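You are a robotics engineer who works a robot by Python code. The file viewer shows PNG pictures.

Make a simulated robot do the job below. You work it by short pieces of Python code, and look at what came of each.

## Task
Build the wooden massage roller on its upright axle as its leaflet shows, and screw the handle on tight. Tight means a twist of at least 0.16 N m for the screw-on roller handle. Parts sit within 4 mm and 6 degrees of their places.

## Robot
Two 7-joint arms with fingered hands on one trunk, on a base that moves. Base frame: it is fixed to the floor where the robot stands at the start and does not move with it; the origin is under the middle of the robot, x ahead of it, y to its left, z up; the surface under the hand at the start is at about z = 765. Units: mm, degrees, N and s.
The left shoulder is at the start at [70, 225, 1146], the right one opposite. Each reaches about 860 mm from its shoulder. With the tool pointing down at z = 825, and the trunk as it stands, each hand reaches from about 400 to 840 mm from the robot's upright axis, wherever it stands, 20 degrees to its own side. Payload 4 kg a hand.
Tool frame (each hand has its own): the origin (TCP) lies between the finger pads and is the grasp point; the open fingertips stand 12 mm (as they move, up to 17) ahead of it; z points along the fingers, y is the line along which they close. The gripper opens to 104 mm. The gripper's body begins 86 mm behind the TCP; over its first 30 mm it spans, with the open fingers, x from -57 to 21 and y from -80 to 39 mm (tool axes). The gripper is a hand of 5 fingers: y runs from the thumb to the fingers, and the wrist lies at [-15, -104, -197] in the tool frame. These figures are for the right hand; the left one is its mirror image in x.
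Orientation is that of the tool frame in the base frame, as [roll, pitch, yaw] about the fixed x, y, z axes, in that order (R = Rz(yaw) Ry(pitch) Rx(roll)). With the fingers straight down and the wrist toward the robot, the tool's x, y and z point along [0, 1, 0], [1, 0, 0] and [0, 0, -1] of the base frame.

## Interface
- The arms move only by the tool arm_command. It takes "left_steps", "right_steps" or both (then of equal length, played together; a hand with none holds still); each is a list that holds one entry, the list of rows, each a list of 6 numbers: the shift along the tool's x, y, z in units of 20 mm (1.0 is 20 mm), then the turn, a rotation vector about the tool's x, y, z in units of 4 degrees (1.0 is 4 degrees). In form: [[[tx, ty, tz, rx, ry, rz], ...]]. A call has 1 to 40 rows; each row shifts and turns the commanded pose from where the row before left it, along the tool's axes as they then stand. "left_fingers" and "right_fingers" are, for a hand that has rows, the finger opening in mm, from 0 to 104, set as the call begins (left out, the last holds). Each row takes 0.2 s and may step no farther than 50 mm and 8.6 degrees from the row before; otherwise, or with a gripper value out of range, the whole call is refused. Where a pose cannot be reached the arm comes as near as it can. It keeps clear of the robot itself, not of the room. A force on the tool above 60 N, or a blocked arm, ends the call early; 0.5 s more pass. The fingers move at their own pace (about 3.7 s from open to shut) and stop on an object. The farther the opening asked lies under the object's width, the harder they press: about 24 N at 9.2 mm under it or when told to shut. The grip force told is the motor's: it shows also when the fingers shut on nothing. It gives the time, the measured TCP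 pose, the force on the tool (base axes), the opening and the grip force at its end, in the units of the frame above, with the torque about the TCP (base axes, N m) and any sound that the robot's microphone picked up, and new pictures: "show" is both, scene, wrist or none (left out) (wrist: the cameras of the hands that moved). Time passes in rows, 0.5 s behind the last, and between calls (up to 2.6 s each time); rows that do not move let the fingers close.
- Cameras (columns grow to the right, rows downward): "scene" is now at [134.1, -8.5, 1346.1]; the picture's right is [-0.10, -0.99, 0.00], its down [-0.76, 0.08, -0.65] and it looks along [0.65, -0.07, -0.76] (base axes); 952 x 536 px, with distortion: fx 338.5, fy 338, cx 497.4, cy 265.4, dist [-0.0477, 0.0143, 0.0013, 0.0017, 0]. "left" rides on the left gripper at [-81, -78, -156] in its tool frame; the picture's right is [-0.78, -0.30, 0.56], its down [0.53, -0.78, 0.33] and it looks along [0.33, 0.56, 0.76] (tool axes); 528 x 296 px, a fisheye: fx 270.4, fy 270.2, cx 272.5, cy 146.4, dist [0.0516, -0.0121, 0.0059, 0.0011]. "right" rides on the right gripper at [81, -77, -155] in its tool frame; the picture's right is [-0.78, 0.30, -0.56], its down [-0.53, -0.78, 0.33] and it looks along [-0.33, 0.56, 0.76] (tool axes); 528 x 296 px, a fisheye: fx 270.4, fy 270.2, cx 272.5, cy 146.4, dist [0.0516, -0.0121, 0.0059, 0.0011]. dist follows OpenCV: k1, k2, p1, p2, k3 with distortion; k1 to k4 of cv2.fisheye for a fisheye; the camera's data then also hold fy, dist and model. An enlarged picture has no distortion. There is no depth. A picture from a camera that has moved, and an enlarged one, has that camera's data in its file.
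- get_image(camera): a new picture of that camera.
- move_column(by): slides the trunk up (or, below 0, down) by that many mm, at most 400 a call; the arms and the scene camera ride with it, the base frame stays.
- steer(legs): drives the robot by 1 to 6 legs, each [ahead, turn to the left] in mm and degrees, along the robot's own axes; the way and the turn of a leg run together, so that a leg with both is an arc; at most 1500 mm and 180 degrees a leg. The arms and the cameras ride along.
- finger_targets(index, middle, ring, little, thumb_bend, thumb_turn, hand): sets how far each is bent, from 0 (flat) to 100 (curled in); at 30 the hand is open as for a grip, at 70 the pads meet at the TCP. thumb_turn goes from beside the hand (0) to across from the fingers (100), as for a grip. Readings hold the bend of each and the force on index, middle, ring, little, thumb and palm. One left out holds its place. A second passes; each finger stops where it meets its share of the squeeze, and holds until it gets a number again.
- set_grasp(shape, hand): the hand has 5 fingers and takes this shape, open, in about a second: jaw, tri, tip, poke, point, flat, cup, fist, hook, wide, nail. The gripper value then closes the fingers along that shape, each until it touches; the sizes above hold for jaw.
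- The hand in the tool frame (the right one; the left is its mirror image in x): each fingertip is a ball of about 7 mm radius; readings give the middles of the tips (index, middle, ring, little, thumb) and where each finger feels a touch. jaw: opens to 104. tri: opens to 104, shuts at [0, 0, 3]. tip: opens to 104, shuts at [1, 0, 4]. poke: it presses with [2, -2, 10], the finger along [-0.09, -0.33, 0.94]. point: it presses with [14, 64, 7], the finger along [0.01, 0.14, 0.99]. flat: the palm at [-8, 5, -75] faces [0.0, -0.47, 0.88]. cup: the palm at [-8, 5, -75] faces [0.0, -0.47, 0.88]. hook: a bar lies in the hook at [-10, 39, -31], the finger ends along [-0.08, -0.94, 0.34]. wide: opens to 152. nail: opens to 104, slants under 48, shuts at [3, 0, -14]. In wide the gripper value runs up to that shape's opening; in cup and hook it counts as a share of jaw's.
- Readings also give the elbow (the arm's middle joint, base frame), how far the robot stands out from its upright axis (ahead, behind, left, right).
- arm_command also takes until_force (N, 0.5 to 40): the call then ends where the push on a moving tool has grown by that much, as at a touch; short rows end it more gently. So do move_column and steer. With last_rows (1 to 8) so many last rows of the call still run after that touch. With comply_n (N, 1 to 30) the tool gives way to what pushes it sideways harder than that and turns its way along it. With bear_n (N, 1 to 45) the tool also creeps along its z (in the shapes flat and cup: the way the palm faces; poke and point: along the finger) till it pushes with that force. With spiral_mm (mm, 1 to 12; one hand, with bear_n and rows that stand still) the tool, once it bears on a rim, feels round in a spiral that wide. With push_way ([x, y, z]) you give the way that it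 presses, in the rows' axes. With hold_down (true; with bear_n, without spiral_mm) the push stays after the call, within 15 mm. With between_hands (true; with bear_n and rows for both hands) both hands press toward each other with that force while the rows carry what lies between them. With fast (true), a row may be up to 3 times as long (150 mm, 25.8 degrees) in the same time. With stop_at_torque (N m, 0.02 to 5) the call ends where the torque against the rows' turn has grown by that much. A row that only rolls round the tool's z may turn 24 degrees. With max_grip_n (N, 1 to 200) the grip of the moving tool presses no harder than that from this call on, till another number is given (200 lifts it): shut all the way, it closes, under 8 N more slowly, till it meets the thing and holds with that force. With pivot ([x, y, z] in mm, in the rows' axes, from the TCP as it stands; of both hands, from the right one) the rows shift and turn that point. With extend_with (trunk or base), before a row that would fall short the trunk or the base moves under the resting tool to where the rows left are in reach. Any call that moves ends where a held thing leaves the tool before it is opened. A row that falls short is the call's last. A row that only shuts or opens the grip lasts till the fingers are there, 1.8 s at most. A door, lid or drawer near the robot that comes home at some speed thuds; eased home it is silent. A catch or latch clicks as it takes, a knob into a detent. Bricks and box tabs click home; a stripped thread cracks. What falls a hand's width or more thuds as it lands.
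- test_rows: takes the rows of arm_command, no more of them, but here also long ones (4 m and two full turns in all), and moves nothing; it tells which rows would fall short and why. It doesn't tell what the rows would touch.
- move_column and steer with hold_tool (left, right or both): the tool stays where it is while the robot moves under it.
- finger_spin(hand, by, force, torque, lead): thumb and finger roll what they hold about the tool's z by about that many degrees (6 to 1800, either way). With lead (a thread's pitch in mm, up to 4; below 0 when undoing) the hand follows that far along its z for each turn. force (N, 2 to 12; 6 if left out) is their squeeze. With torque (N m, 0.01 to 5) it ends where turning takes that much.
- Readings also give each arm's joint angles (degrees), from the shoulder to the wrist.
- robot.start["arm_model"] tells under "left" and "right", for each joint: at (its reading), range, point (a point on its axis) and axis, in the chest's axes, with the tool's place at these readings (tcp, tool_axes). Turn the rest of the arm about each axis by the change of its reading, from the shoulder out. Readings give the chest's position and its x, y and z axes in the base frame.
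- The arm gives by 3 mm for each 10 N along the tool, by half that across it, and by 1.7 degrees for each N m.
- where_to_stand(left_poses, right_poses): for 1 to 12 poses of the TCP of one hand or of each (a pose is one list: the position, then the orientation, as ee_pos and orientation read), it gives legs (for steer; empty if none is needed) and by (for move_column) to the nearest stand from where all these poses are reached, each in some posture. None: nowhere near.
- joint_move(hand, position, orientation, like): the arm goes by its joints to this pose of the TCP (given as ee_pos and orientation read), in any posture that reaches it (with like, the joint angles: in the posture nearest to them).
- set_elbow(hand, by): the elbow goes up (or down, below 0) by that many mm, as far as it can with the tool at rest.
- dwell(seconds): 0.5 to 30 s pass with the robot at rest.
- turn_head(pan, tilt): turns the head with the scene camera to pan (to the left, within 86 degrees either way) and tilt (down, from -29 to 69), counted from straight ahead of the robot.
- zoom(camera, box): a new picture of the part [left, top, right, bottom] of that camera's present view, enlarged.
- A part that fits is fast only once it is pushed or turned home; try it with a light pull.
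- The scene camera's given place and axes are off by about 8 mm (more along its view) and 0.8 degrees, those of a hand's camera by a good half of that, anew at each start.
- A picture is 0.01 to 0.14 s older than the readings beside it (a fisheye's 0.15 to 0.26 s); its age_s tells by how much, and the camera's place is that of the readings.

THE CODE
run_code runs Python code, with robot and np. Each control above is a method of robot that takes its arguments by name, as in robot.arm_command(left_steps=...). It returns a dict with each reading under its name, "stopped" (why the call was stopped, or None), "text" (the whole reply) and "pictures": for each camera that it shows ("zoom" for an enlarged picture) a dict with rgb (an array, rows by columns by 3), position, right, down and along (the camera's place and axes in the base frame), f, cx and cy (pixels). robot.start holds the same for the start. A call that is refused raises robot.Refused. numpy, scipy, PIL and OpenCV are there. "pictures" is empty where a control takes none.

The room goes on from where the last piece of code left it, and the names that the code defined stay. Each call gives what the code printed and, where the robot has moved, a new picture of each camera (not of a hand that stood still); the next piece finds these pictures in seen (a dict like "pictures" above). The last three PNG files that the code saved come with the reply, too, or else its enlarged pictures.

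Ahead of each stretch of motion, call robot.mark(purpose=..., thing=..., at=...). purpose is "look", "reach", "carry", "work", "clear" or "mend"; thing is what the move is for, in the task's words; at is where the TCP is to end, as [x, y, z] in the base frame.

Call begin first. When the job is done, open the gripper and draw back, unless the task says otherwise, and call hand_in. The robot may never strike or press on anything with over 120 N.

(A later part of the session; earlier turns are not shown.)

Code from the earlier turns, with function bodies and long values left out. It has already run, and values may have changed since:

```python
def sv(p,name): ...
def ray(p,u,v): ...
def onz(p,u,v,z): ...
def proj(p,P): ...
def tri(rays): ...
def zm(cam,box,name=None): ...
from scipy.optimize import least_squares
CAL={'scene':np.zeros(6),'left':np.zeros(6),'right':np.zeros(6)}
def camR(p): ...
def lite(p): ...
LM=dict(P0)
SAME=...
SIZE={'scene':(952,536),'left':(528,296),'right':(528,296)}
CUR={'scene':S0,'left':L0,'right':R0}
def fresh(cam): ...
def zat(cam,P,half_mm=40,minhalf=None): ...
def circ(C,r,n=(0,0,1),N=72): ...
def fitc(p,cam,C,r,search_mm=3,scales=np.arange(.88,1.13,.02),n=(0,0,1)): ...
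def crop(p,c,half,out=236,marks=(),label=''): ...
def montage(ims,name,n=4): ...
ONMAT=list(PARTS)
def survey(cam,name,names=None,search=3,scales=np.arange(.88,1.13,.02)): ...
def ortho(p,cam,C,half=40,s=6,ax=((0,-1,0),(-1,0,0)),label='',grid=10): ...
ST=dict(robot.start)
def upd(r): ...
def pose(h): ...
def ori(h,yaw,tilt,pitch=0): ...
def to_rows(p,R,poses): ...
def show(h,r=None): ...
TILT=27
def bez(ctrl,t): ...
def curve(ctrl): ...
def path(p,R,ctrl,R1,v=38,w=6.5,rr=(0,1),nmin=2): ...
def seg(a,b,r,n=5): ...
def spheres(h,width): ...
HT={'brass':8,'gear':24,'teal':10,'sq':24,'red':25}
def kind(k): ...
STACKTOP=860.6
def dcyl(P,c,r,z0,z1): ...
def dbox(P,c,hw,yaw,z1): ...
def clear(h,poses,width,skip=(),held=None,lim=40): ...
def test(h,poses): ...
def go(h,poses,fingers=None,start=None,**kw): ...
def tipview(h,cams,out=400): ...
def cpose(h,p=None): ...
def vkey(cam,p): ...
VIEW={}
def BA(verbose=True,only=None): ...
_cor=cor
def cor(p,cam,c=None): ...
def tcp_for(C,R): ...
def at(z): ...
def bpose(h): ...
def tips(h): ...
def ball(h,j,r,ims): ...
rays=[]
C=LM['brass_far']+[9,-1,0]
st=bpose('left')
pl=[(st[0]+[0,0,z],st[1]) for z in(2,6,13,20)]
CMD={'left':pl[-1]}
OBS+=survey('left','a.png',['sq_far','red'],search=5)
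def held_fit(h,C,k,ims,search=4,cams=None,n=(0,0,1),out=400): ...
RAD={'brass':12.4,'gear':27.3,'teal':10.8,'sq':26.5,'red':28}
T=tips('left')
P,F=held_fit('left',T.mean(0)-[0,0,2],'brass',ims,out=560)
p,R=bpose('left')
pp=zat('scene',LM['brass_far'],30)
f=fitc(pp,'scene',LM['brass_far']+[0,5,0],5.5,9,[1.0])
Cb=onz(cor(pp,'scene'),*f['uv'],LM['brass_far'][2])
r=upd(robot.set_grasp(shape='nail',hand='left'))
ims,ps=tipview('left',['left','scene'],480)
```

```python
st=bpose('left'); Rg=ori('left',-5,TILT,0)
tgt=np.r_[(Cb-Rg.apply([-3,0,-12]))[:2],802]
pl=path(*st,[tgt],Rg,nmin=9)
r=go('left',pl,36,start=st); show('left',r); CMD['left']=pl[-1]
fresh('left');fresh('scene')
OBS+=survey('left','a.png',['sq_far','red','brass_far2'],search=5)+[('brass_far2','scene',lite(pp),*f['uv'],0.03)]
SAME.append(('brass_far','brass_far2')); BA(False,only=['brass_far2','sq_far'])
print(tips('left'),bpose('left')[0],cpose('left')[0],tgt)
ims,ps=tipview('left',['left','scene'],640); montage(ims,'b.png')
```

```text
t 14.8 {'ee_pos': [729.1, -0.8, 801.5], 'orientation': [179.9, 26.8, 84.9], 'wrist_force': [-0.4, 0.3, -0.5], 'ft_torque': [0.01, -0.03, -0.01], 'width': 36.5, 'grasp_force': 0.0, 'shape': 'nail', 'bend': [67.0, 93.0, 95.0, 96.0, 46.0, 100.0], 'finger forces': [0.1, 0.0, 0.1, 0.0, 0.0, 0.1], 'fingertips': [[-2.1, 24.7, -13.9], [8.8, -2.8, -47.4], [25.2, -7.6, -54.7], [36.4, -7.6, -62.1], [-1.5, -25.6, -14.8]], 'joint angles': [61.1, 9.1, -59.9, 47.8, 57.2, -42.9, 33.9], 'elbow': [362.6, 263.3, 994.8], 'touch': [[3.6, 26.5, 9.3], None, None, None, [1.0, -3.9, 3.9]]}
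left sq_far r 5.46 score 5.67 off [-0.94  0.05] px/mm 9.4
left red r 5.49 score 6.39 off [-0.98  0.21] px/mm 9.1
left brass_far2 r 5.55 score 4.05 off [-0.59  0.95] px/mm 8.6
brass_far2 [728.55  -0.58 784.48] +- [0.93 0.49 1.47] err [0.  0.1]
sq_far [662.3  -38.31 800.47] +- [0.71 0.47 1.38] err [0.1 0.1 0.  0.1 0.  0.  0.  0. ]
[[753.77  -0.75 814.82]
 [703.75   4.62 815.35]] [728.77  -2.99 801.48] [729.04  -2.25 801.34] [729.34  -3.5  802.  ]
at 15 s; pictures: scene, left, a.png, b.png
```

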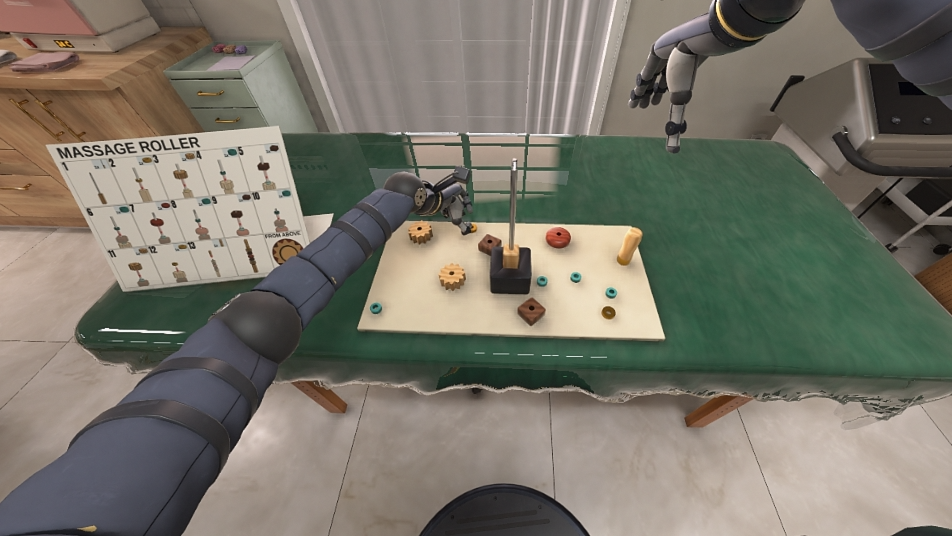

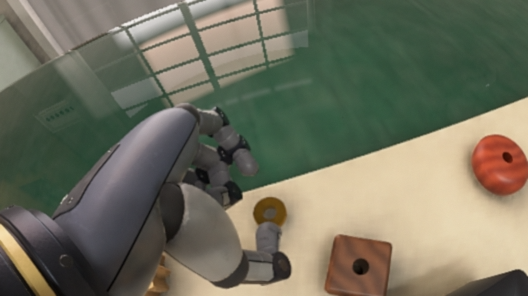

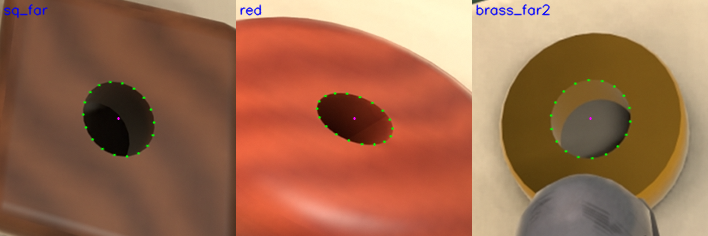

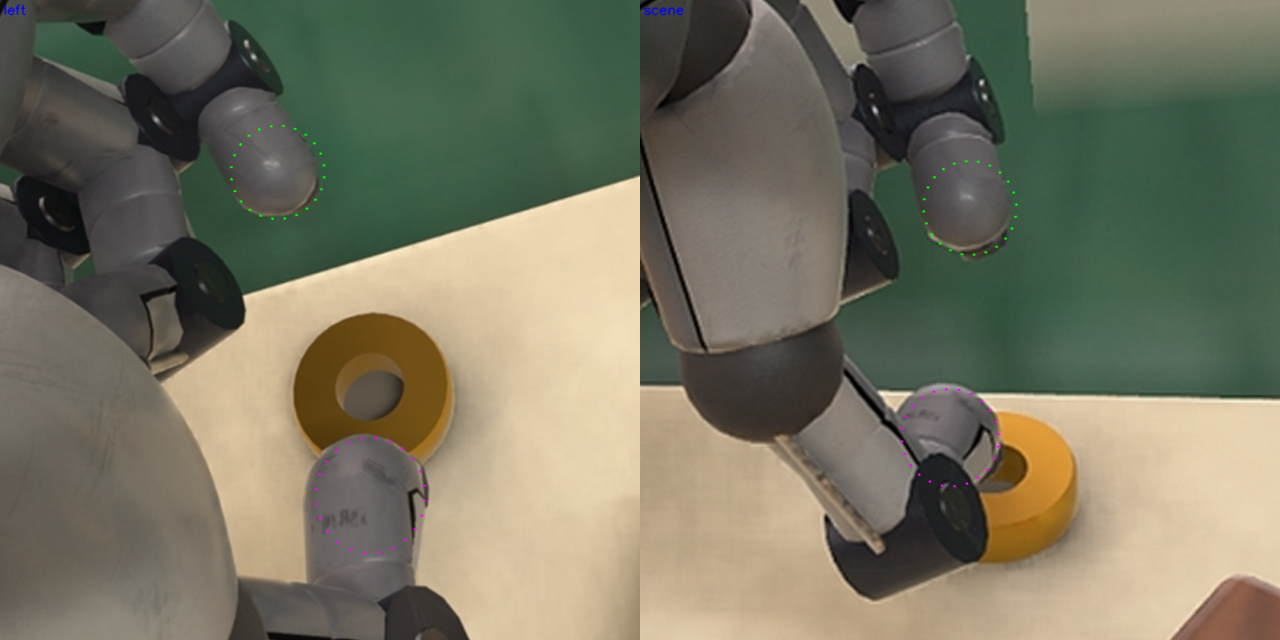

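```python
p,R=bpose('left'); c0=tips('left').mean(0)
pp=zm('left',[120,20,360,260]); q=cor(pp,'left')
ms=[]
for th in(27,20,15):
    u=R.apply([-np.sin(np.radians(th)),0,-np.cos(np.radians(th))]); s=R.apply([np.cos(np.radians(th)),0,-np.sin(np.radians(th))])
    ms.append(proj(q,[c0+u*t+5*s for t in np.arange(0,125,5)]))
im1=crop(pp,(264,264),264,640,marks=ms)
ps_=zat('scene',c0+[0,0,70],110); q=cor(ps_,'scene'); ms=[]
for th in(27,20,15):
    u=R.apply([-np.sin(np.radians(th)),0,-np.cos(np.radians(th))]); s=R.apply([np.cos(np.radians(th)),0,-np.sin(np.radians(th))])
    ms.append(proj(q,[c0+u*t+5*s for t in np.arange(0,200,5)]))
montage([im1,crop(ps_,(476,268),268,640,marks=ms)],'a.png')
```

```text
at 15 s; pictures: a.png
```

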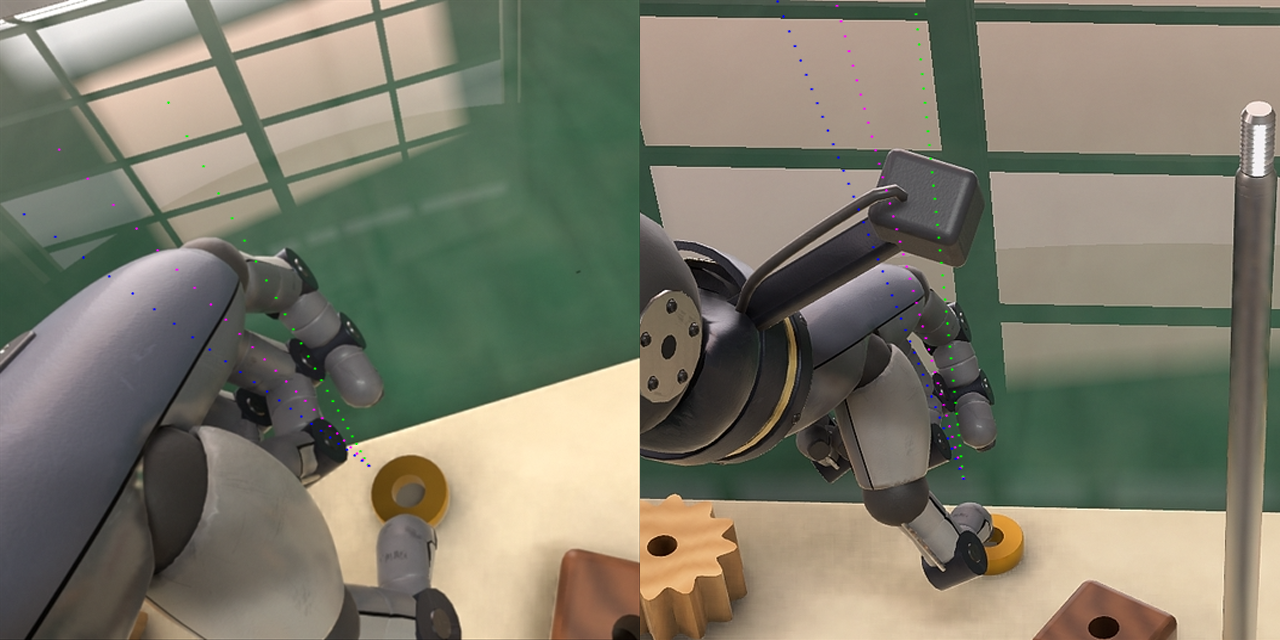

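```python
PN={'left':np.array([-1.8,-0.4,-14.3]),'right':np.array([1.8,-0.4,-14.3])}
MAT=776.6
def down(R): return [float(x) for x in R.inv().apply([0,0,-1])]
st=bpose('left'); Rg=ori('left',-5,23,0); C=LM['brass_far2']
def at(z): return np.array([C[0],C[1],z])-Rg.apply(PN['left'])
pl=path(*st,[at(MAT+22),at(MAT+11)],Rg,v=9,rr=(0,.7))
print(len(pl),clear('left',pl,42))
r=go('left',pl,start=st); show('left',r)
r=upd(robot.arm_command(left_steps=[[[0]*6]],bear_n=3,push_way=down(Rg))); show('left',r)
fresh('left');fresh('scene')
OBS+=survey('left','a.png',['sq_far','red','brass_far2'],search=5); BA(False,only=['brass_far2','sq_far'])
print(tips('left'),bpose('left')[0],cpose('left')[0],pl[-1][0])
ims,ps=tipview('left',['left','scene'],640); montage(ims,'b.png')
```

```text
6 {'sq_far': 15, 'gear_far': 23}
t 16.4 {'ee_pos': [729.6, -3.1, 773.3], 'orientation': [179.9, 23.1, 84.9], 'wrist_force': [0.9, -1.7, 0.1], 'ft_torque': [-0.02, -0.02, 0.01], 'width': 36.5, 'grasp_force': 0.1, 'shape': 'nail', 'bend': [67.0, 93.0, 95.0, 96.0, 46.0, 100.0], 'finger forces': [0.0, 0.0, 0.1, 0.0, 0.0, 0.1], 'fingertips': [[-2.1, 24.7, -13.9], [8.8, -2.8, -47.4], [25.2, -7.6, -54.7], [36.4, -7.6, -62.1], [-1.5, -25.6, -14.8]], 'joint angles': [60.6, 6.4, -61.6, 43.4, 54.0, -41.3, 33.6], 'elbow': [363.5, 247.3, 990.6], 'touch': [[3.6, 26.5, 9.3], None, None, None, [1.0, -3.9, 3.9]]}
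t 17.0 {'ee_pos': [729.5, -2.0, 773.1], 'orientation': [179.9, 23.1, 84.9], 'wrist_force': [-0.9, 0.0, 0.2], 'ft_torque': [0.02, -0.02, -0.01], 'width': 36.5, 'grasp_force': 0.0, 'shape': 'nail', 'bend': [67.0, 93.0, 95.0, 96.0, 46.0, 100.0], 'finger forces': [0.0, 0.0, 0.0, 0.0, 0.0, 0.1], 'fingertips': [[-2.1, 24.7, -13.9], [8.8, -2.8, -47.4], [25.2, -7.6, -54.7], [36.4, -7.6, -62.1], [-1.5, -25.6, -14.8]], 'joint angles': [60.6, 6.3, -61.6, 43.1, 54.0, -41.2, 33.4], 'elbow': [362.0, 244.4, 992.7], 'touch': [[3.6, 26.5, 9.3], None, None, None, [1.0, -3.9, 3.9]]}
left sq_far r 5.43 score 5.51 off [-0.59 -0.08] px/mm 9.5
left brass_far2 r 5.52 score 3.72 off [-0.24  0.06] px/mm 8.6
brass_far2 [728.68  -0.54 784.25] +- [0.9  0.47 1.45] err [0.  0.1 0. ]
sq_far [662.37 -38.22 800.38] +- [0.69 0.45 1.37] err [0.1 0.1 0.  0.  0.  0.  0.  0.  0. ]
[[754.34  -3.05 786.96]
 [704.32   2.32 787.42]] [729.46  -4.38 773.29] [729.74  -4.07 772.83] [728.61  -4.53 773.73]
at 17 s; pictures: scene, left, a.png, b.png
```

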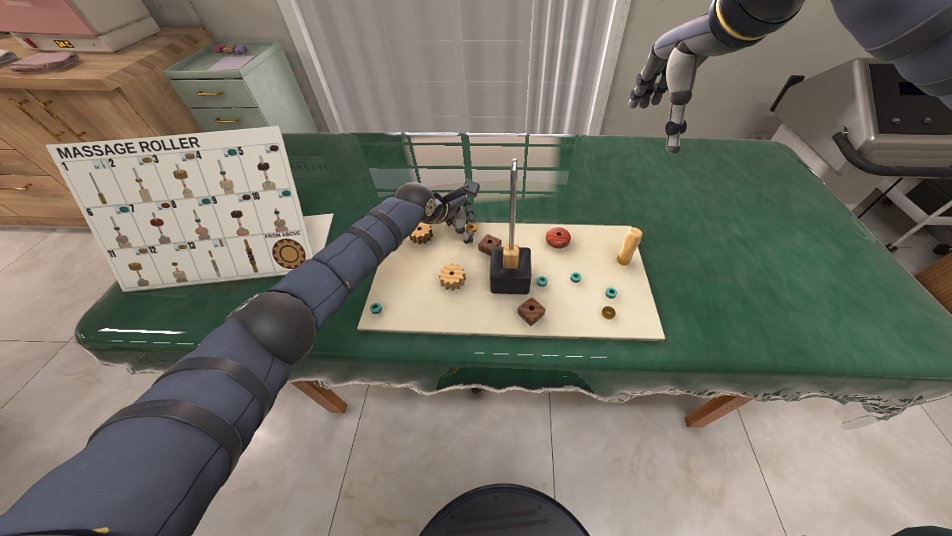

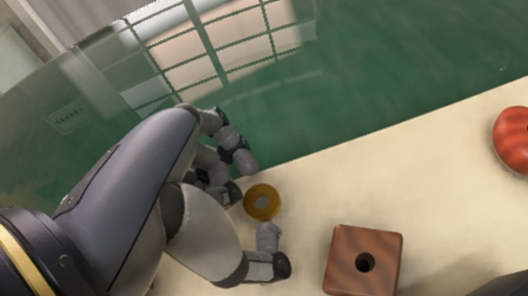

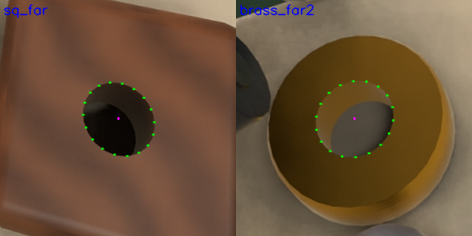

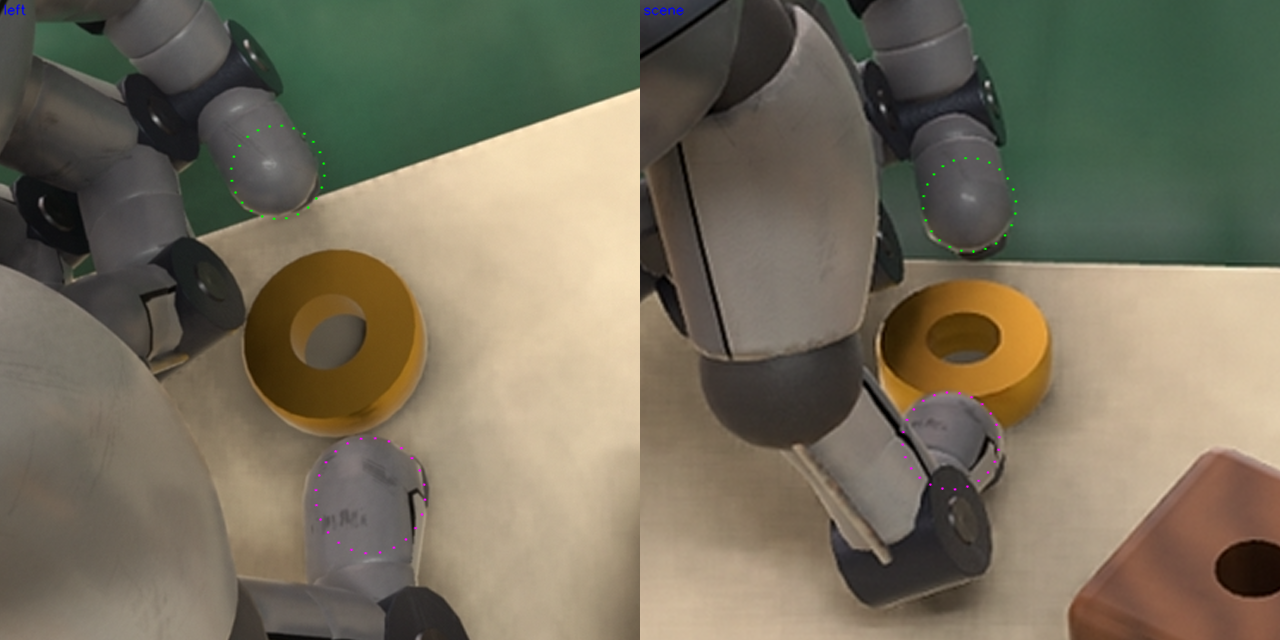

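```python
r=upd(robot.arm_command(left_steps=[[[0]*6]*4],bear_n=3,push_way=down(Rg))); show('left',r)
fresh('left');fresh('scene')
OBS+=survey('left','a.png',['sq_far','red','brass_far2'],search=5); BA(False,only=['brass_far2','sq_far'])
print(tips('left'),bpose('left')[0],cpose('left')[0],pl[-1][0])
ims,ps=tipview('left',['left','scene'],480); montage(ims,'a.png')
```

```text
t 18.1 {'ee_pos': [728.8, -2.4, 770.8], 'orientation': [179.9, 23.1, 84.9], 'wrist_force': [0.0, 0.4, 3.9], 'ft_torque': [-0.02, 0.06, -0.03], 'width': 36.4, 'grasp_force': 0.1, 'shape': 'nail', 'bend': [67.0, 93.0, 95.0, 96.0, 46.0, 100.0], 'finger forces': [0.4, 0.1, 0.1, 0.0, 3.0, 0.0], 'fingertips': [[-2.1, 24.7, -13.9], [8.8, -2.8, -47.4], [25.2, -7.6, -54.7], [36.4, -7.6, -62.1], [-1.5, -25.6, -14.8]], 'joint angles': [60.5, 6.1, -61.5, 42.7, 54.1, -40.8, 33.1], 'elbow': [362.2, 245.0, 995.4], 'touch': [[2.7, 21.1, -8.0], None, None, None, [2.8, -28.1, -8.3]], 'mean force': [0.14, 0.26, 1.24]}
left sq_far r 5.55 score 5.92 off [-0.26  0.84] px/mm 9.4
left brass_far2 r 5.58 score 3.63 off [-0.81  0.75] px/mm 8.7
brass_far2 [728.42  -0.4  784.68] +- [0.88 0.46 1.43] err [0.  0.1 0.  0. ]
sq_far [662.16 -38.13 800.73] +- [0.68 0.44 1.35] err [0.1 0.1 0.  0.  0.  0.  0.  0.  0.  0. ]
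[[754.02  -3.22 784.57]
 [704.     2.14 785.12]] [729.12  -4.54 770.94] [728.58  -3.77 771.38] [728.61  -4.53 773.73]
at 18 s; pictures: scene, a.png
```

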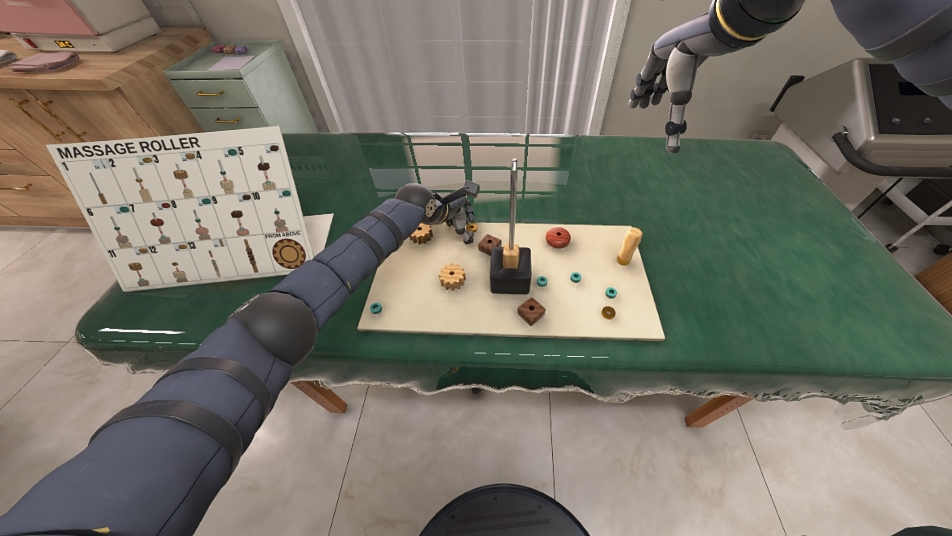

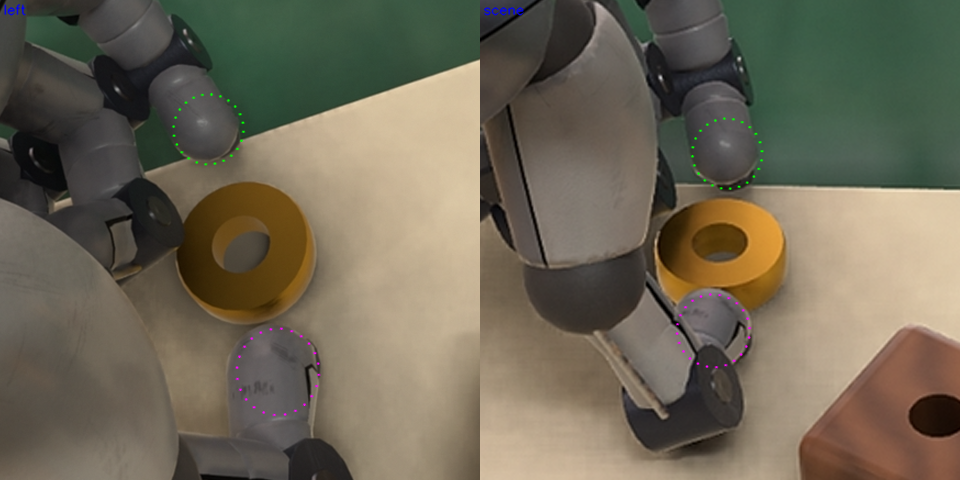

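```python
st=bpose('left')
r=go('left',[(st[0]+[0,0,0.6],st[1])]*6,0,start=st,max_grip_n=6); show('left',r)
fresh('left');fresh('scene')
OBS+=survey('left','a.png',['sq_far'],search=5); BA(False,only=['brass_far2','sq_far'])
print(tips('left'),bpose('left')[0],cpose('left')[0])
ims=[];P,F=held_fit('left',LM['brass_far2'],'brass',ims,out=560); montage(ims,'a.png')
```

```text
t 20.3 {'ee_pos': [728.2, -2.1, 771.3], 'orientation': [180.0, 23.0, 85.0], 'wrist_force': [-2.3, 0.4, 3.8], 'ft_torque': [-0.02, 0.04, 0.01], 'width': 20.0, 'grasp_force': 6.0, 'shape': 'nail', 'bend': [72.0, 100.0, 100.0, 100.0, 50.0, 100.0], 'finger forces': [6.5, 0.0, 0.0, 0.0, 9.2, 0.0], 'fingertips': [[-3.4, 15.8, -14.4], [8.6, -2.7, -58.1], [25.4, -5.7, -64.0], [36.6, -6.0, -70.6], [-3.2, -18.7, -14.4]], 'joint angles': [60.5, 6.2, -61.4, 42.7, 54.1, -41.0, 33.0], 'elbow': [364.4, 242.7, 994.6], 'touch': [[-3.2, 12.3, -11.4], None, None, None, [-0.8, -14.9, -10.3]], 'mean force': [-1.43, 0.59, 3.07]}
left sq_far r 5.46 score 5.76 off [-0.26 -0.43] px/mm 9.5
brass_far2 [728.53  -0.39 784.61] +- [0.87 0.45 1.42] err [0.  0.1 0.  0. ]
sq_far [662.25 -38.14 800.66] +- [0.66 0.44 1.35] err [0.1 0.1 0.  0.  0.  0.  0.  0.  0.  0.  0. ]
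[[744.76  -2.18 785.8 ]
 [710.41   1.04 785.72]] [728.8   -3.29 771.22] [729.23  -3.28 771.26]
hole [728.68  -0.19 784.59] [0.1 0.1] [np.float64(5.56), np.float64(5.5)] [np.float64(3.7), np.float64(4.5)]
at 20 s; pictures: scene, left, a.png
```

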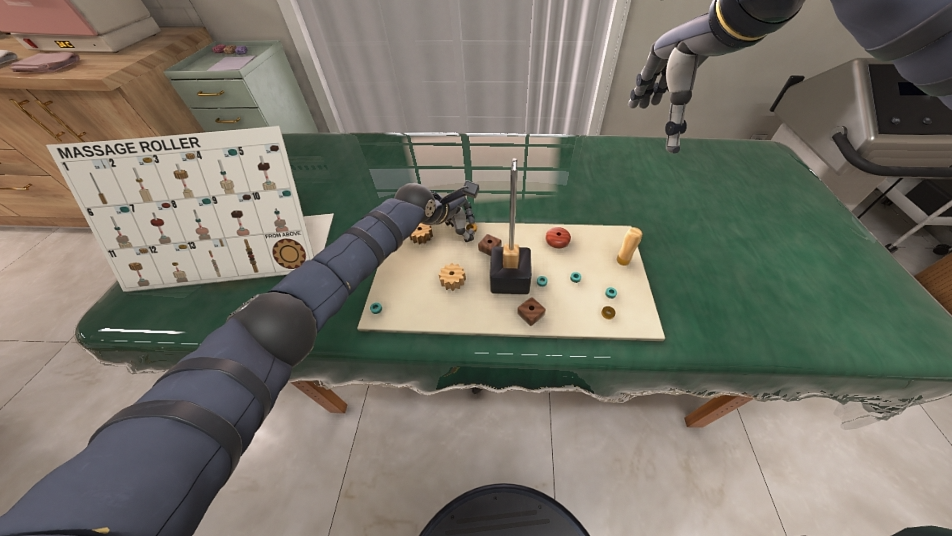

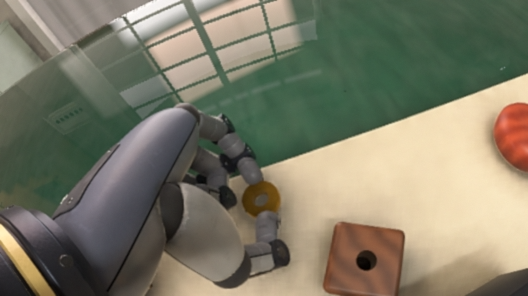

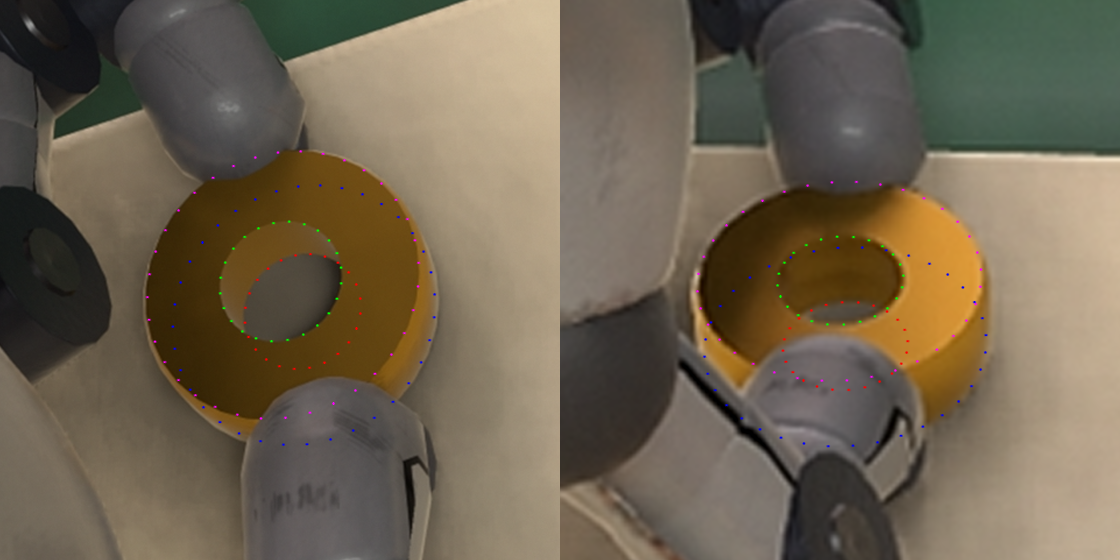

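```python
robot.mark(purpose='carry',thing='brass washer',at=[576,-76,864])
st=bpose('left'); pl=[(st[0]+[0,0,z],st[1]) for z in(3,10,18,24)]
r=go('left',pl,start=st); show('left',r); CMD={'left':pl[-1]}
fresh('left');fresh('scene')
OBS+=survey('left','a.png',['sq_far','red'],search=5); BA(False,only=['sq_far'])
ims=[];T=tips('left');P,F=held_fit('left',T.mean(0)-[0,0,1],'brass',ims,out=560); montage(ims,'a.png')
p,R=bpose('left');print(T,p,CMD['left'][0],R.inv().apply(P-p))
```

```text
t 21.6 {'ee_pos': [728.9, -2.2, 793.2], 'orientation': [179.9, 23.0, 84.9], 'wrist_force': [0.3, 1.1, -0.7], 'ft_torque': [-0.02, -0.03, -0.01], 'width': 20.6, 'grasp_force': 2.5, 'shape': 'nail', 'bend': [72.0, 98.0, 100.0, 100.0, 50.0, 100.0], 'finger forces': [3.4, 0.1, 0.0, 0.1, 3.0, 0.1], 'fingertips': [[-3.4, 17.2, -13.5], [9.9, -3.6, -55.7], [24.4, -5.5, -62.1], [36.0, -6.7, -66.6], [-3.1, -19.6, -14.6]], 'joint angles': [61.5, 7.7, -61.1, 46.8, 53.0, -44.0, 35.6], 'elbow': [366.2, 251.8, 997.5], 'touch': [[-1.9, 12.2, -11.4], None, None, None, [-0.7, -13.7, -11.0]], 'mean force': [-1.43, 0.59, 3.07]}
left sq_far r 5.46 score 5.81 off [-0.23 -0.36] px/mm 9.5
left red r 5.49 score 6.26 off [-0.16 -0.09] px/mm 10.2
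sq_far [662.32 -38.15 800.59] +- [0.65 0.44 1.33] err [0.1 0.1 0.  0.1 0.  0.  0.  0.  0.  0.  0.  0. ]
hole [728.8   -0.15 806.1 ] [0.14 0.14] [np.float64(5.61), np.float64(5.66)] [np.float64(6.1), np.float64(5.5)]
[[746.86  -2.98 806.55]
 [710.26   0.98 807.42]] [729.54  -3.6  792.78] [728.8   -3.29 795.22] [ -2.11  -1.04 -13.58]
at 22 s; pictures: scene, left, a.png
```

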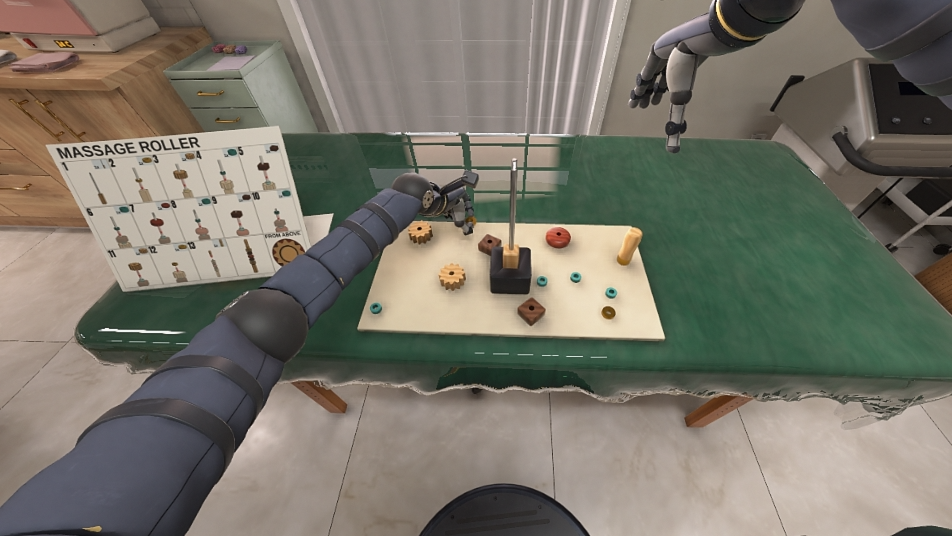

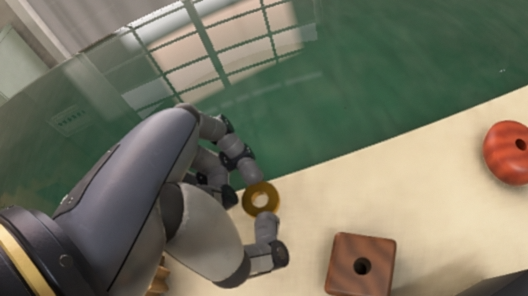

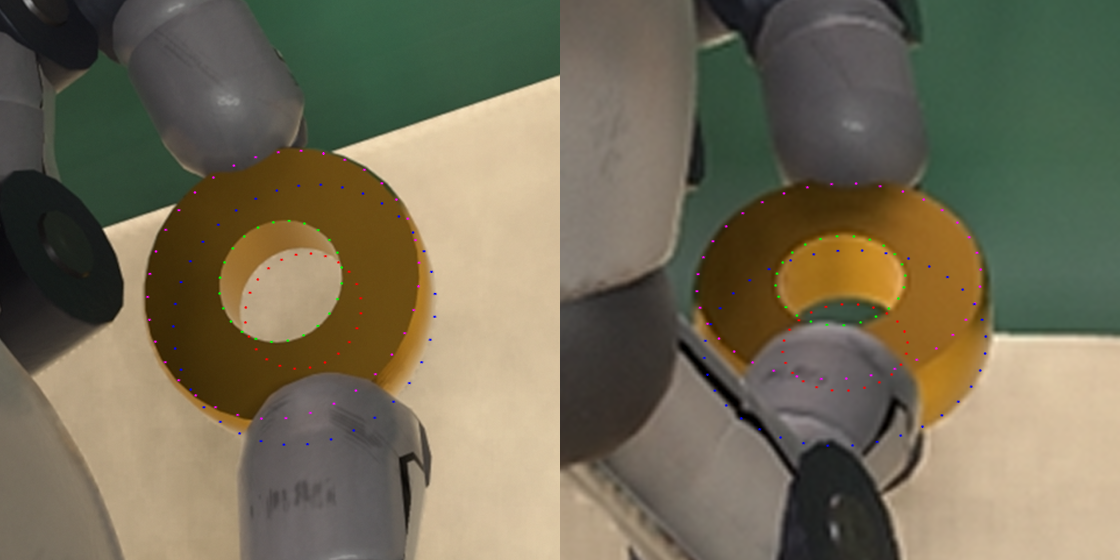

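```python
def spheres(h,width):
    y=width/2+7; S=[]
    if ST[h+'_shape']=='nail':
        S+=seg([2,y,-14],[3,y+18,-22],8.5,3)+seg([3,y+18,-22],[8,48,-42],10,3)+seg([8,48,-42],[11,25,-78],11)
        S+=seg([2,-y,-14],[0,-y-23,-19],8.5,3)+seg([0,-y-23,-19],[3,-50,-52],12,3)+seg([3,-50,-52],[6,-42,-100],17)
    else:
        S+=seg([0,y,3],[3,y+12,-18],9,3)+seg([3,y+12,-18],[8,45,-40],11,3)+seg([8,45,-40],[11,25,-78],11)
        S+=seg([0,-y,3],[0,-y-12,-18],9,3)+seg([0,-y-12,-18],[3,-48,-50],12,3)+seg([3,-48,-50],[6,-42,-100],17)
    for x,k in((-9,(32,-35)),(-27,(28,-40)),(-45,(20,-50))): S+=seg([x,k[0],k[1]],[x,20,-80],11)+seg([x,k[0],k[1]],[x,-5,k[1]-10],9,3)
    for x in(6,-9,-26,-43): S+=seg([x,20,-84],[x*.8-3,-35,-120],15)
    S+=seg([-15,-52,-130],[-15,-75,-160],42,3)+[np.r_[-15,-104,-197,55]]
    S+=seg([10,-70,-160],[85,-84,-165],14)+[np.r_[85,-84,-165,27]]
    S=np.array(S,float)
    if h=='left': S[:,0]*=-1
    return S
HOLD={}
def clear(h,poses,width,skip=(),held=None,lim=40):
    S=spheres(h,width); out={}; PP=[]
    for (p0,R0_),(p1,R1) in zip(poses[:1]+poses[:-1],poses):
        for t in(.33,.66,1): PP.append((p0*(1-t)+p1*t,R1 if t>.5 else R0_))
    o='left' if h=='right' else 'right'; So=spheres(o,ST[o+'_width']); po,Ro=pose(o); Po=po+Ro.apply(So[:,:3])
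    for p,R in PP:
        P=p+R.apply(S[:,:3]); r=S[:,3]
        if held:
            c=p+R.apply(HOLD[h]); H=np.vstack([circ(c-[0,0,dz],RAD[held],N=16) for dz in(0,HT[held])]+[c-[0,0,HT[held]]]); P=np.vstack([P,H]); r=np.r_[r,np.zeros(len(H))]
        d={'axle':dcyl(P,LM['tip'],5,800,LM['tip'][2]),'stand':dbox(P,LM['tip'],40,-7,830),'grip':dbox(P,LM['tip'],15,-7,868)}
        if HANDLE_ON_MAT: d['handle']=dcyl(P,LM['htop'],17,760,872)
        d['other']=(np.linalg.norm(P[:,None]-Po[None],axis=2)-So[None,:,3]).min(1)
        if STACKTOP>880: d['stack']=dcyl(P,LM['tip'],29,875,STACKTOP)
        for k in ONMAT: d[k]=dcyl(P,LM[k],RAD[kind(k)],760,LM[k][2])
        for k,v in d.items():
            if k not in skip: out[k]=min(out.get(k,1e9),float((v-r).min()))
    return {k:round(v) for k,v in out.items() if v<lim}
HANDLE_ON_MAT=True; STACKTOP=LM['axbase'][2]
HOLD['left']=R.inv().apply(P-p); print(LM['tip'],LM['axbase'])
st=bpose('left'); Rg=ori('left',-20,23,0)
end=LM['tip']+[0,0,8+7]-Rg.apply(HOLD['left'])
pl=path(*st,[st[0]+[-5,5,90],end+[70,50,28],end+[0,0,25],end],Rg,v=36,rr=(.1,.9))
print(len(pl),clear('left',pl,22,held='brass'),test('left',pl))
r=go('left',pl,start=st); show('left',r); CMD['left']=pl[-1]
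fresh('left');fresh('scene'); print(cpose('left')[0],end)
ims=[];p,R=bpose('left');P,F=held_fit('left',p+R.apply(HOLD['left']),'brass',ims,out=560); montage(ims,'a.png')
```

```text
[ 575.56  -73.06 1062.02] [575.45 -73.03 868.64]
14 {'axle': 7, 'sq_far': 20, 'gear_far': 40} every row is in reach
t 24.9 {'ee_pos': [574.7, -76.3, 1064.7], 'orientation': [-180.0, 23.2, 70.3], 'wrist_force': [-0.9, 1.5, -0.2], 'ft_torque': [0.01, -0.01, -0.02], 'width': 20.6, 'grasp_force': 2.8, 'shape': 'nail', 'bend': [72.0, 97.0, 99.0, 100.0, 50.0, 100.0], 'finger forces': [3.4, 0.0, 0.0, 0.0, 3.1, 0.0], 'fingertips': [[-3.4, 17.2, -13.5], [8.4, -3.2, -53.8], [25.3, -6.4, -60.7], [37.0, -6.6, -66.7], [-3.1, -19.6, -14.6]], 'joint angles': [77.6, 14.3, -56.1, 90.0, 61.7, -79.6, 53.8], 'elbow': [388.1, 290.5, 1087.9], 'touch': [[-2.0, 12.1, -12.0], None, None, None, [0.5, -13.6, -11.2]], 'mean force': [-1.43, 0.59, 3.07]}
[ 574.68  -76.67 1062.98] [ 575.38  -76.57 1063.7 ]
hole [ 577.81  -71.67 1070.86] [1.55 1.55] [np.float64(5.61), np.float64(5.89)] [np.float64(6.7), np.float64(4.7)]
at 25 s; pictures: scene, left, a.png
```

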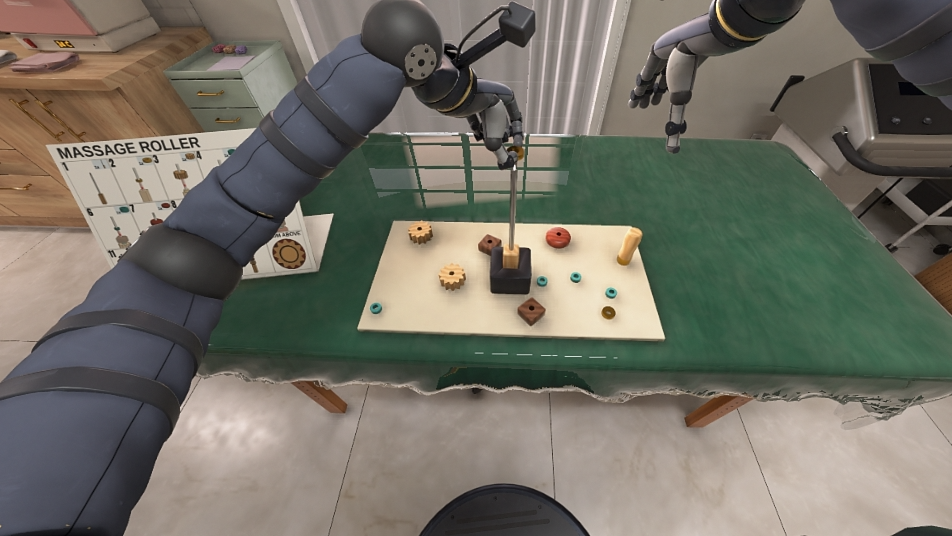

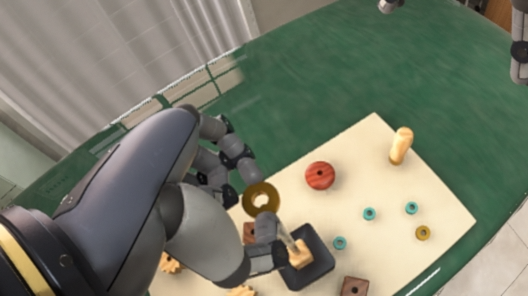

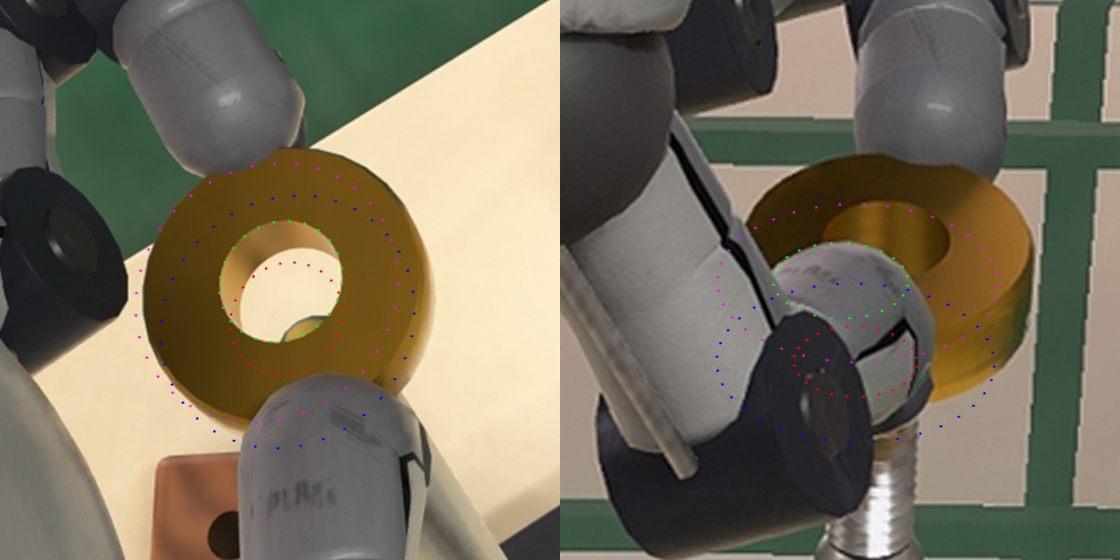

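```python
def survey2(cam,names=None,search=4):
    new=[];txt=[]
    for k in (names or ONMAT):
        q=cor(CUR[cam],cam); u,v=proj(q,LM[k])[0]; W,H=SIZE[cam]
        if not(8<u<W-8 and 8<v<H-8): continue
        p=zat(cam,LM[k],25)
        if p is None: continue
        r0=3.05 if k=='tip' else 5.48
        f=fitc(p,cam,LM[k],r0,search,np.arange(.9,1.11,.02))
        ok=abs(f['r']/r0-1)<0.035 and f['score']>(3.4 if 'brass' in k or k=='tip' else 4.8)
        txt.append('%s%s(%.1f,%.1f)'%('' if ok else 'X',k,*f['off']))
        if ok: new.append((k,cam,lite(p),f['uv'][0],f['uv'][1],0.03))
    print(cam,' '.join(txt)); return new
def locate(h,names=None,search=4):
    global OBS
    fresh(h); new=survey2(h,names,search); key=vkey(h,CUR[h])
    if not new: return
    def res(v):
        q=_cor(CUR[h],h,CAL[h]+v); Rq=camR(q); e=[]
        for k,_,p,u,w,s in new:
            d=Rq.T@(LM[k]-q['position']); e.append((d/np.linalg.norm(d)-camR(p).T@ray(p,u,w)[1])/np.radians(0.04))
        return np.r_[np.ravel(e),v/np.array([.7,.7,.7,.08,.08,.08])]
    s=least_squares(res,np.zeros(6),loss='cauchy',f_scale=2); VIEW[key]=s.x
    e=np.linalg.norm(res(s.x)[:-6].reshape(-1,3),axis=1); OBS+=[o for o,x in zip(new,e) if x<3]
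    print(' view',s.x,'res',np.round(e,1))
locate('left'); locate('right',ONMAT+['tip']); BA(False,only=['tip']); print(CAL)
p,R=bpose('left'); print(p,p+R.apply(HOLD['left']))
ims=[];P,F=held_fit('left',p+R.apply(HOLD['left']),'brass',ims,search=1.5,cams=('left','scene','right'),out=420)
ims=[crop(pp,f['uv'],26*f['pxmm'],460,marks=[f['pts'][::3],proj(q,circ(LM['tip'],3.05,N=24)),proj(q,circ(P-[0,0,7.7],12.4,N=36)),proj(q,circ(LM['tip']-[0,0,16],4,N=24))]) for pp,q,f in F]
montage(ims,'a.png')
```

```text
left teal1(-0.3,1.3) Xsq_far(-0.2,1.3) teal2(-0.3,1.4) red(-0.0,1.5) teal3(-0.2,1.4) gear_far(0.2,0.9) brass_near(-0.2,1.3)
 view [ 0.09 -1.11 -0.45  0.05 -0.02 -0.05] res [0.3 0.4 0.1 0.1 0.7 0.3]
right gear_near(1.1,-0.0) teal1(0.9,0.3) sq_far(1.2,0.3) teal2(0.6,0.4) red(1.1,0.7) sq_near(0.7,0.0) teal3(0.5,0.5) gear_far(1.4,0.2) brass_near(0.3,0.3) Xtip(2.5,-3.9)
 view [-0.45 -0.24 -0.06  0.08 -0.06 -0.1 ] res [0.4 0.3 0.3 0.4 0.5 0.2 0.4 0.4 0.4]
tip [ 575.21  -73.19 1062.4 ] +- [0.82 0.46 1.09] err [0. 0. 0.]
{'scene': array([ -2.97, -10.76,  13.61,  -1.21,  -0.31,   0.35]), 'left': array([ 2.27, -5.34,  2.02, -0.14,  0.42,  0.1 ]), 'right': array([ -4.63,   0.98, -10.02,  -0.06,   0.06,   0.07])}
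[ 574.92  -77.28 1063.62] [ 575.09  -73.73 1076.93]
hole [ 576.18  -74.11 1075.95] [0.5  0.26 0.39] [np.float64(5.61), np.float64(5.53), np.float64(5.58)] [np.float64(6.6), np.float64(3.2), np.float64(6.1)]
at 25 s; pictures: a.png
```

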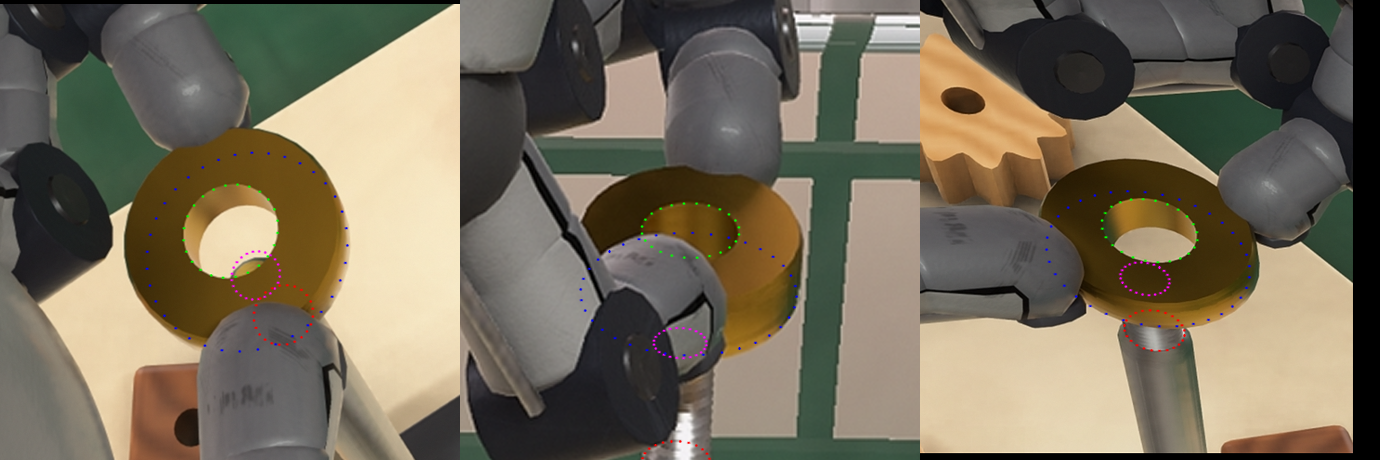

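```python
st=bpose('left'); c=st[0]+st[1].apply(HOLD['left']); Rg=ori('left',-20,23,2)
c2=c+[-0.7,0.2,0]
pl=[(c2+[0,0,-dz]-Rg.apply(HOLD['left']),Rg) for dz in(2,5,8,11,14,16)]
r=go('left',pl,start=st,until_force=2.5); show('left',r); CMD['left']=pl[-1]
locate('left');locate('scene');locate('right')
p,R=bpose('left'); print(p,p+R.apply(HOLD['left']),c2-[0,0,16])
ims=[];P,F=held_fit('left',p+R.apply(HOLD['left']),'brass',ims,search=1.5,cams=('left','scene','right'),out=420)
ims=[]
for (pp,q,f),cam in zip(F,('left','scene','right')):
    g=fitc(pp,cam,LM['tip'],3.05,1.5,[1.0]); print(cam,g['off'],g['score'])
    ims.append(crop(pp,f['uv'],20*f['pxmm'],460,marks=[f['pts'][::3],g['pts'][::4]]))
montage(ims,'a.png')
```

```text
t 26.5 {'ee_pos': [573.7, -73.1, 1049.2], 'orientation': [-178.0, 22.8, 70.8], 'wrist_force': [1.0, -0.6, 0.5], 'ft_torque': [-0.06, -0.03, 0.03], 'width': 20.6, 'grasp_force': 2.9, 'shape': 'nail', 'bend': [72.0, 97.0, 99.0, 100.0, 50.0, 100.0], 'finger forces': [3.2, 0.0, 0.0, 0.1, 3.1, 0.1], 'fingertips': [[-3.4, 17.2, -13.5], [8.4, -3.2, -53.8], [25.3, -6.4, -60.7], [37.0, -6.6, -66.7], [-3.1, -19.6, -14.6]], 'joint angles': [77.4, 14.6, -57.8, 89.2, 63.0, -79.0, 53.4], 'elbow': [387.2, 290.2, 1089.5], 'touch': [[-2.1, 11.8, -11.6], None, None, None, [-1.4, -14.6, -10.8]], 'mean force': [-1.43, 0.59, 3.07]}
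left teal1(1.0,-0.0) sq_far(0.9,0.1) teal2(1.1,-0.1) red(0.9,-0.2) sq_near(1.0,0.0) teal3(1.2,-0.2) Xgear_far(0.8,0.8) brass_near(1.2,-0.2)
 view [-0.45  0.16  0.47  0.   -0.05  0.05] res [0.1 0.2 0.1 0.3 0.1 0.3 0.4]
scene gear_near(0.2,0.2) teal1(0.2,-0.0) sq_far(0.0,0.1) teal2(0.2,0.0) red(0.1,-0.0) teal0(0.2,0.1) sq_near(0.2,0.2) teal3(0.3,0.0) gear_far(-0.1,0.1) brass_near(0.2,0.2)
 view [-0.08 -0.06  0.1   0.   -0.01  0.01] res [0.2 0.2 0.3 0.1 0.2 0.2 0.2 0.2 0.3 0.3]
right gear_near(0.8,-0.1) teal1(0.7,0.1) sq_far(1.0,0.2) teal2(0.5,0.1) red(0.8,0.3) sq_near(0.6,-0.1) teal3(0.5,0.1) gear_far(1.0,0.1) brass_near(0.4,0.0)
 view [-0.33 -0.09 -0.14  0.03 -0.05 -0.05] res [0.3 0.2 0.5 0.2 0.3 0.2 0.2 0.3 0.1]
[ 574.73  -75.79 1048.25] [ 575.32  -72.48 1061.62] [ 574.39  -73.53 1060.93]
hole [ 576.04  -72.71 1060.51] [0.2  0.24 0.12] [np.float64(5.58), np.float64(5.06), np.float64(5.56)] [np.float64(5.9), np.float64(3.7), np.float64(5.5)]
left [0.08 0.42] 4.1096677569246935
scene [0.02 0.  ] 4.847332353455822
right [-0.07  0.08] 3.862094307842284
at 27 s; pictures: scene, left, a.png
```

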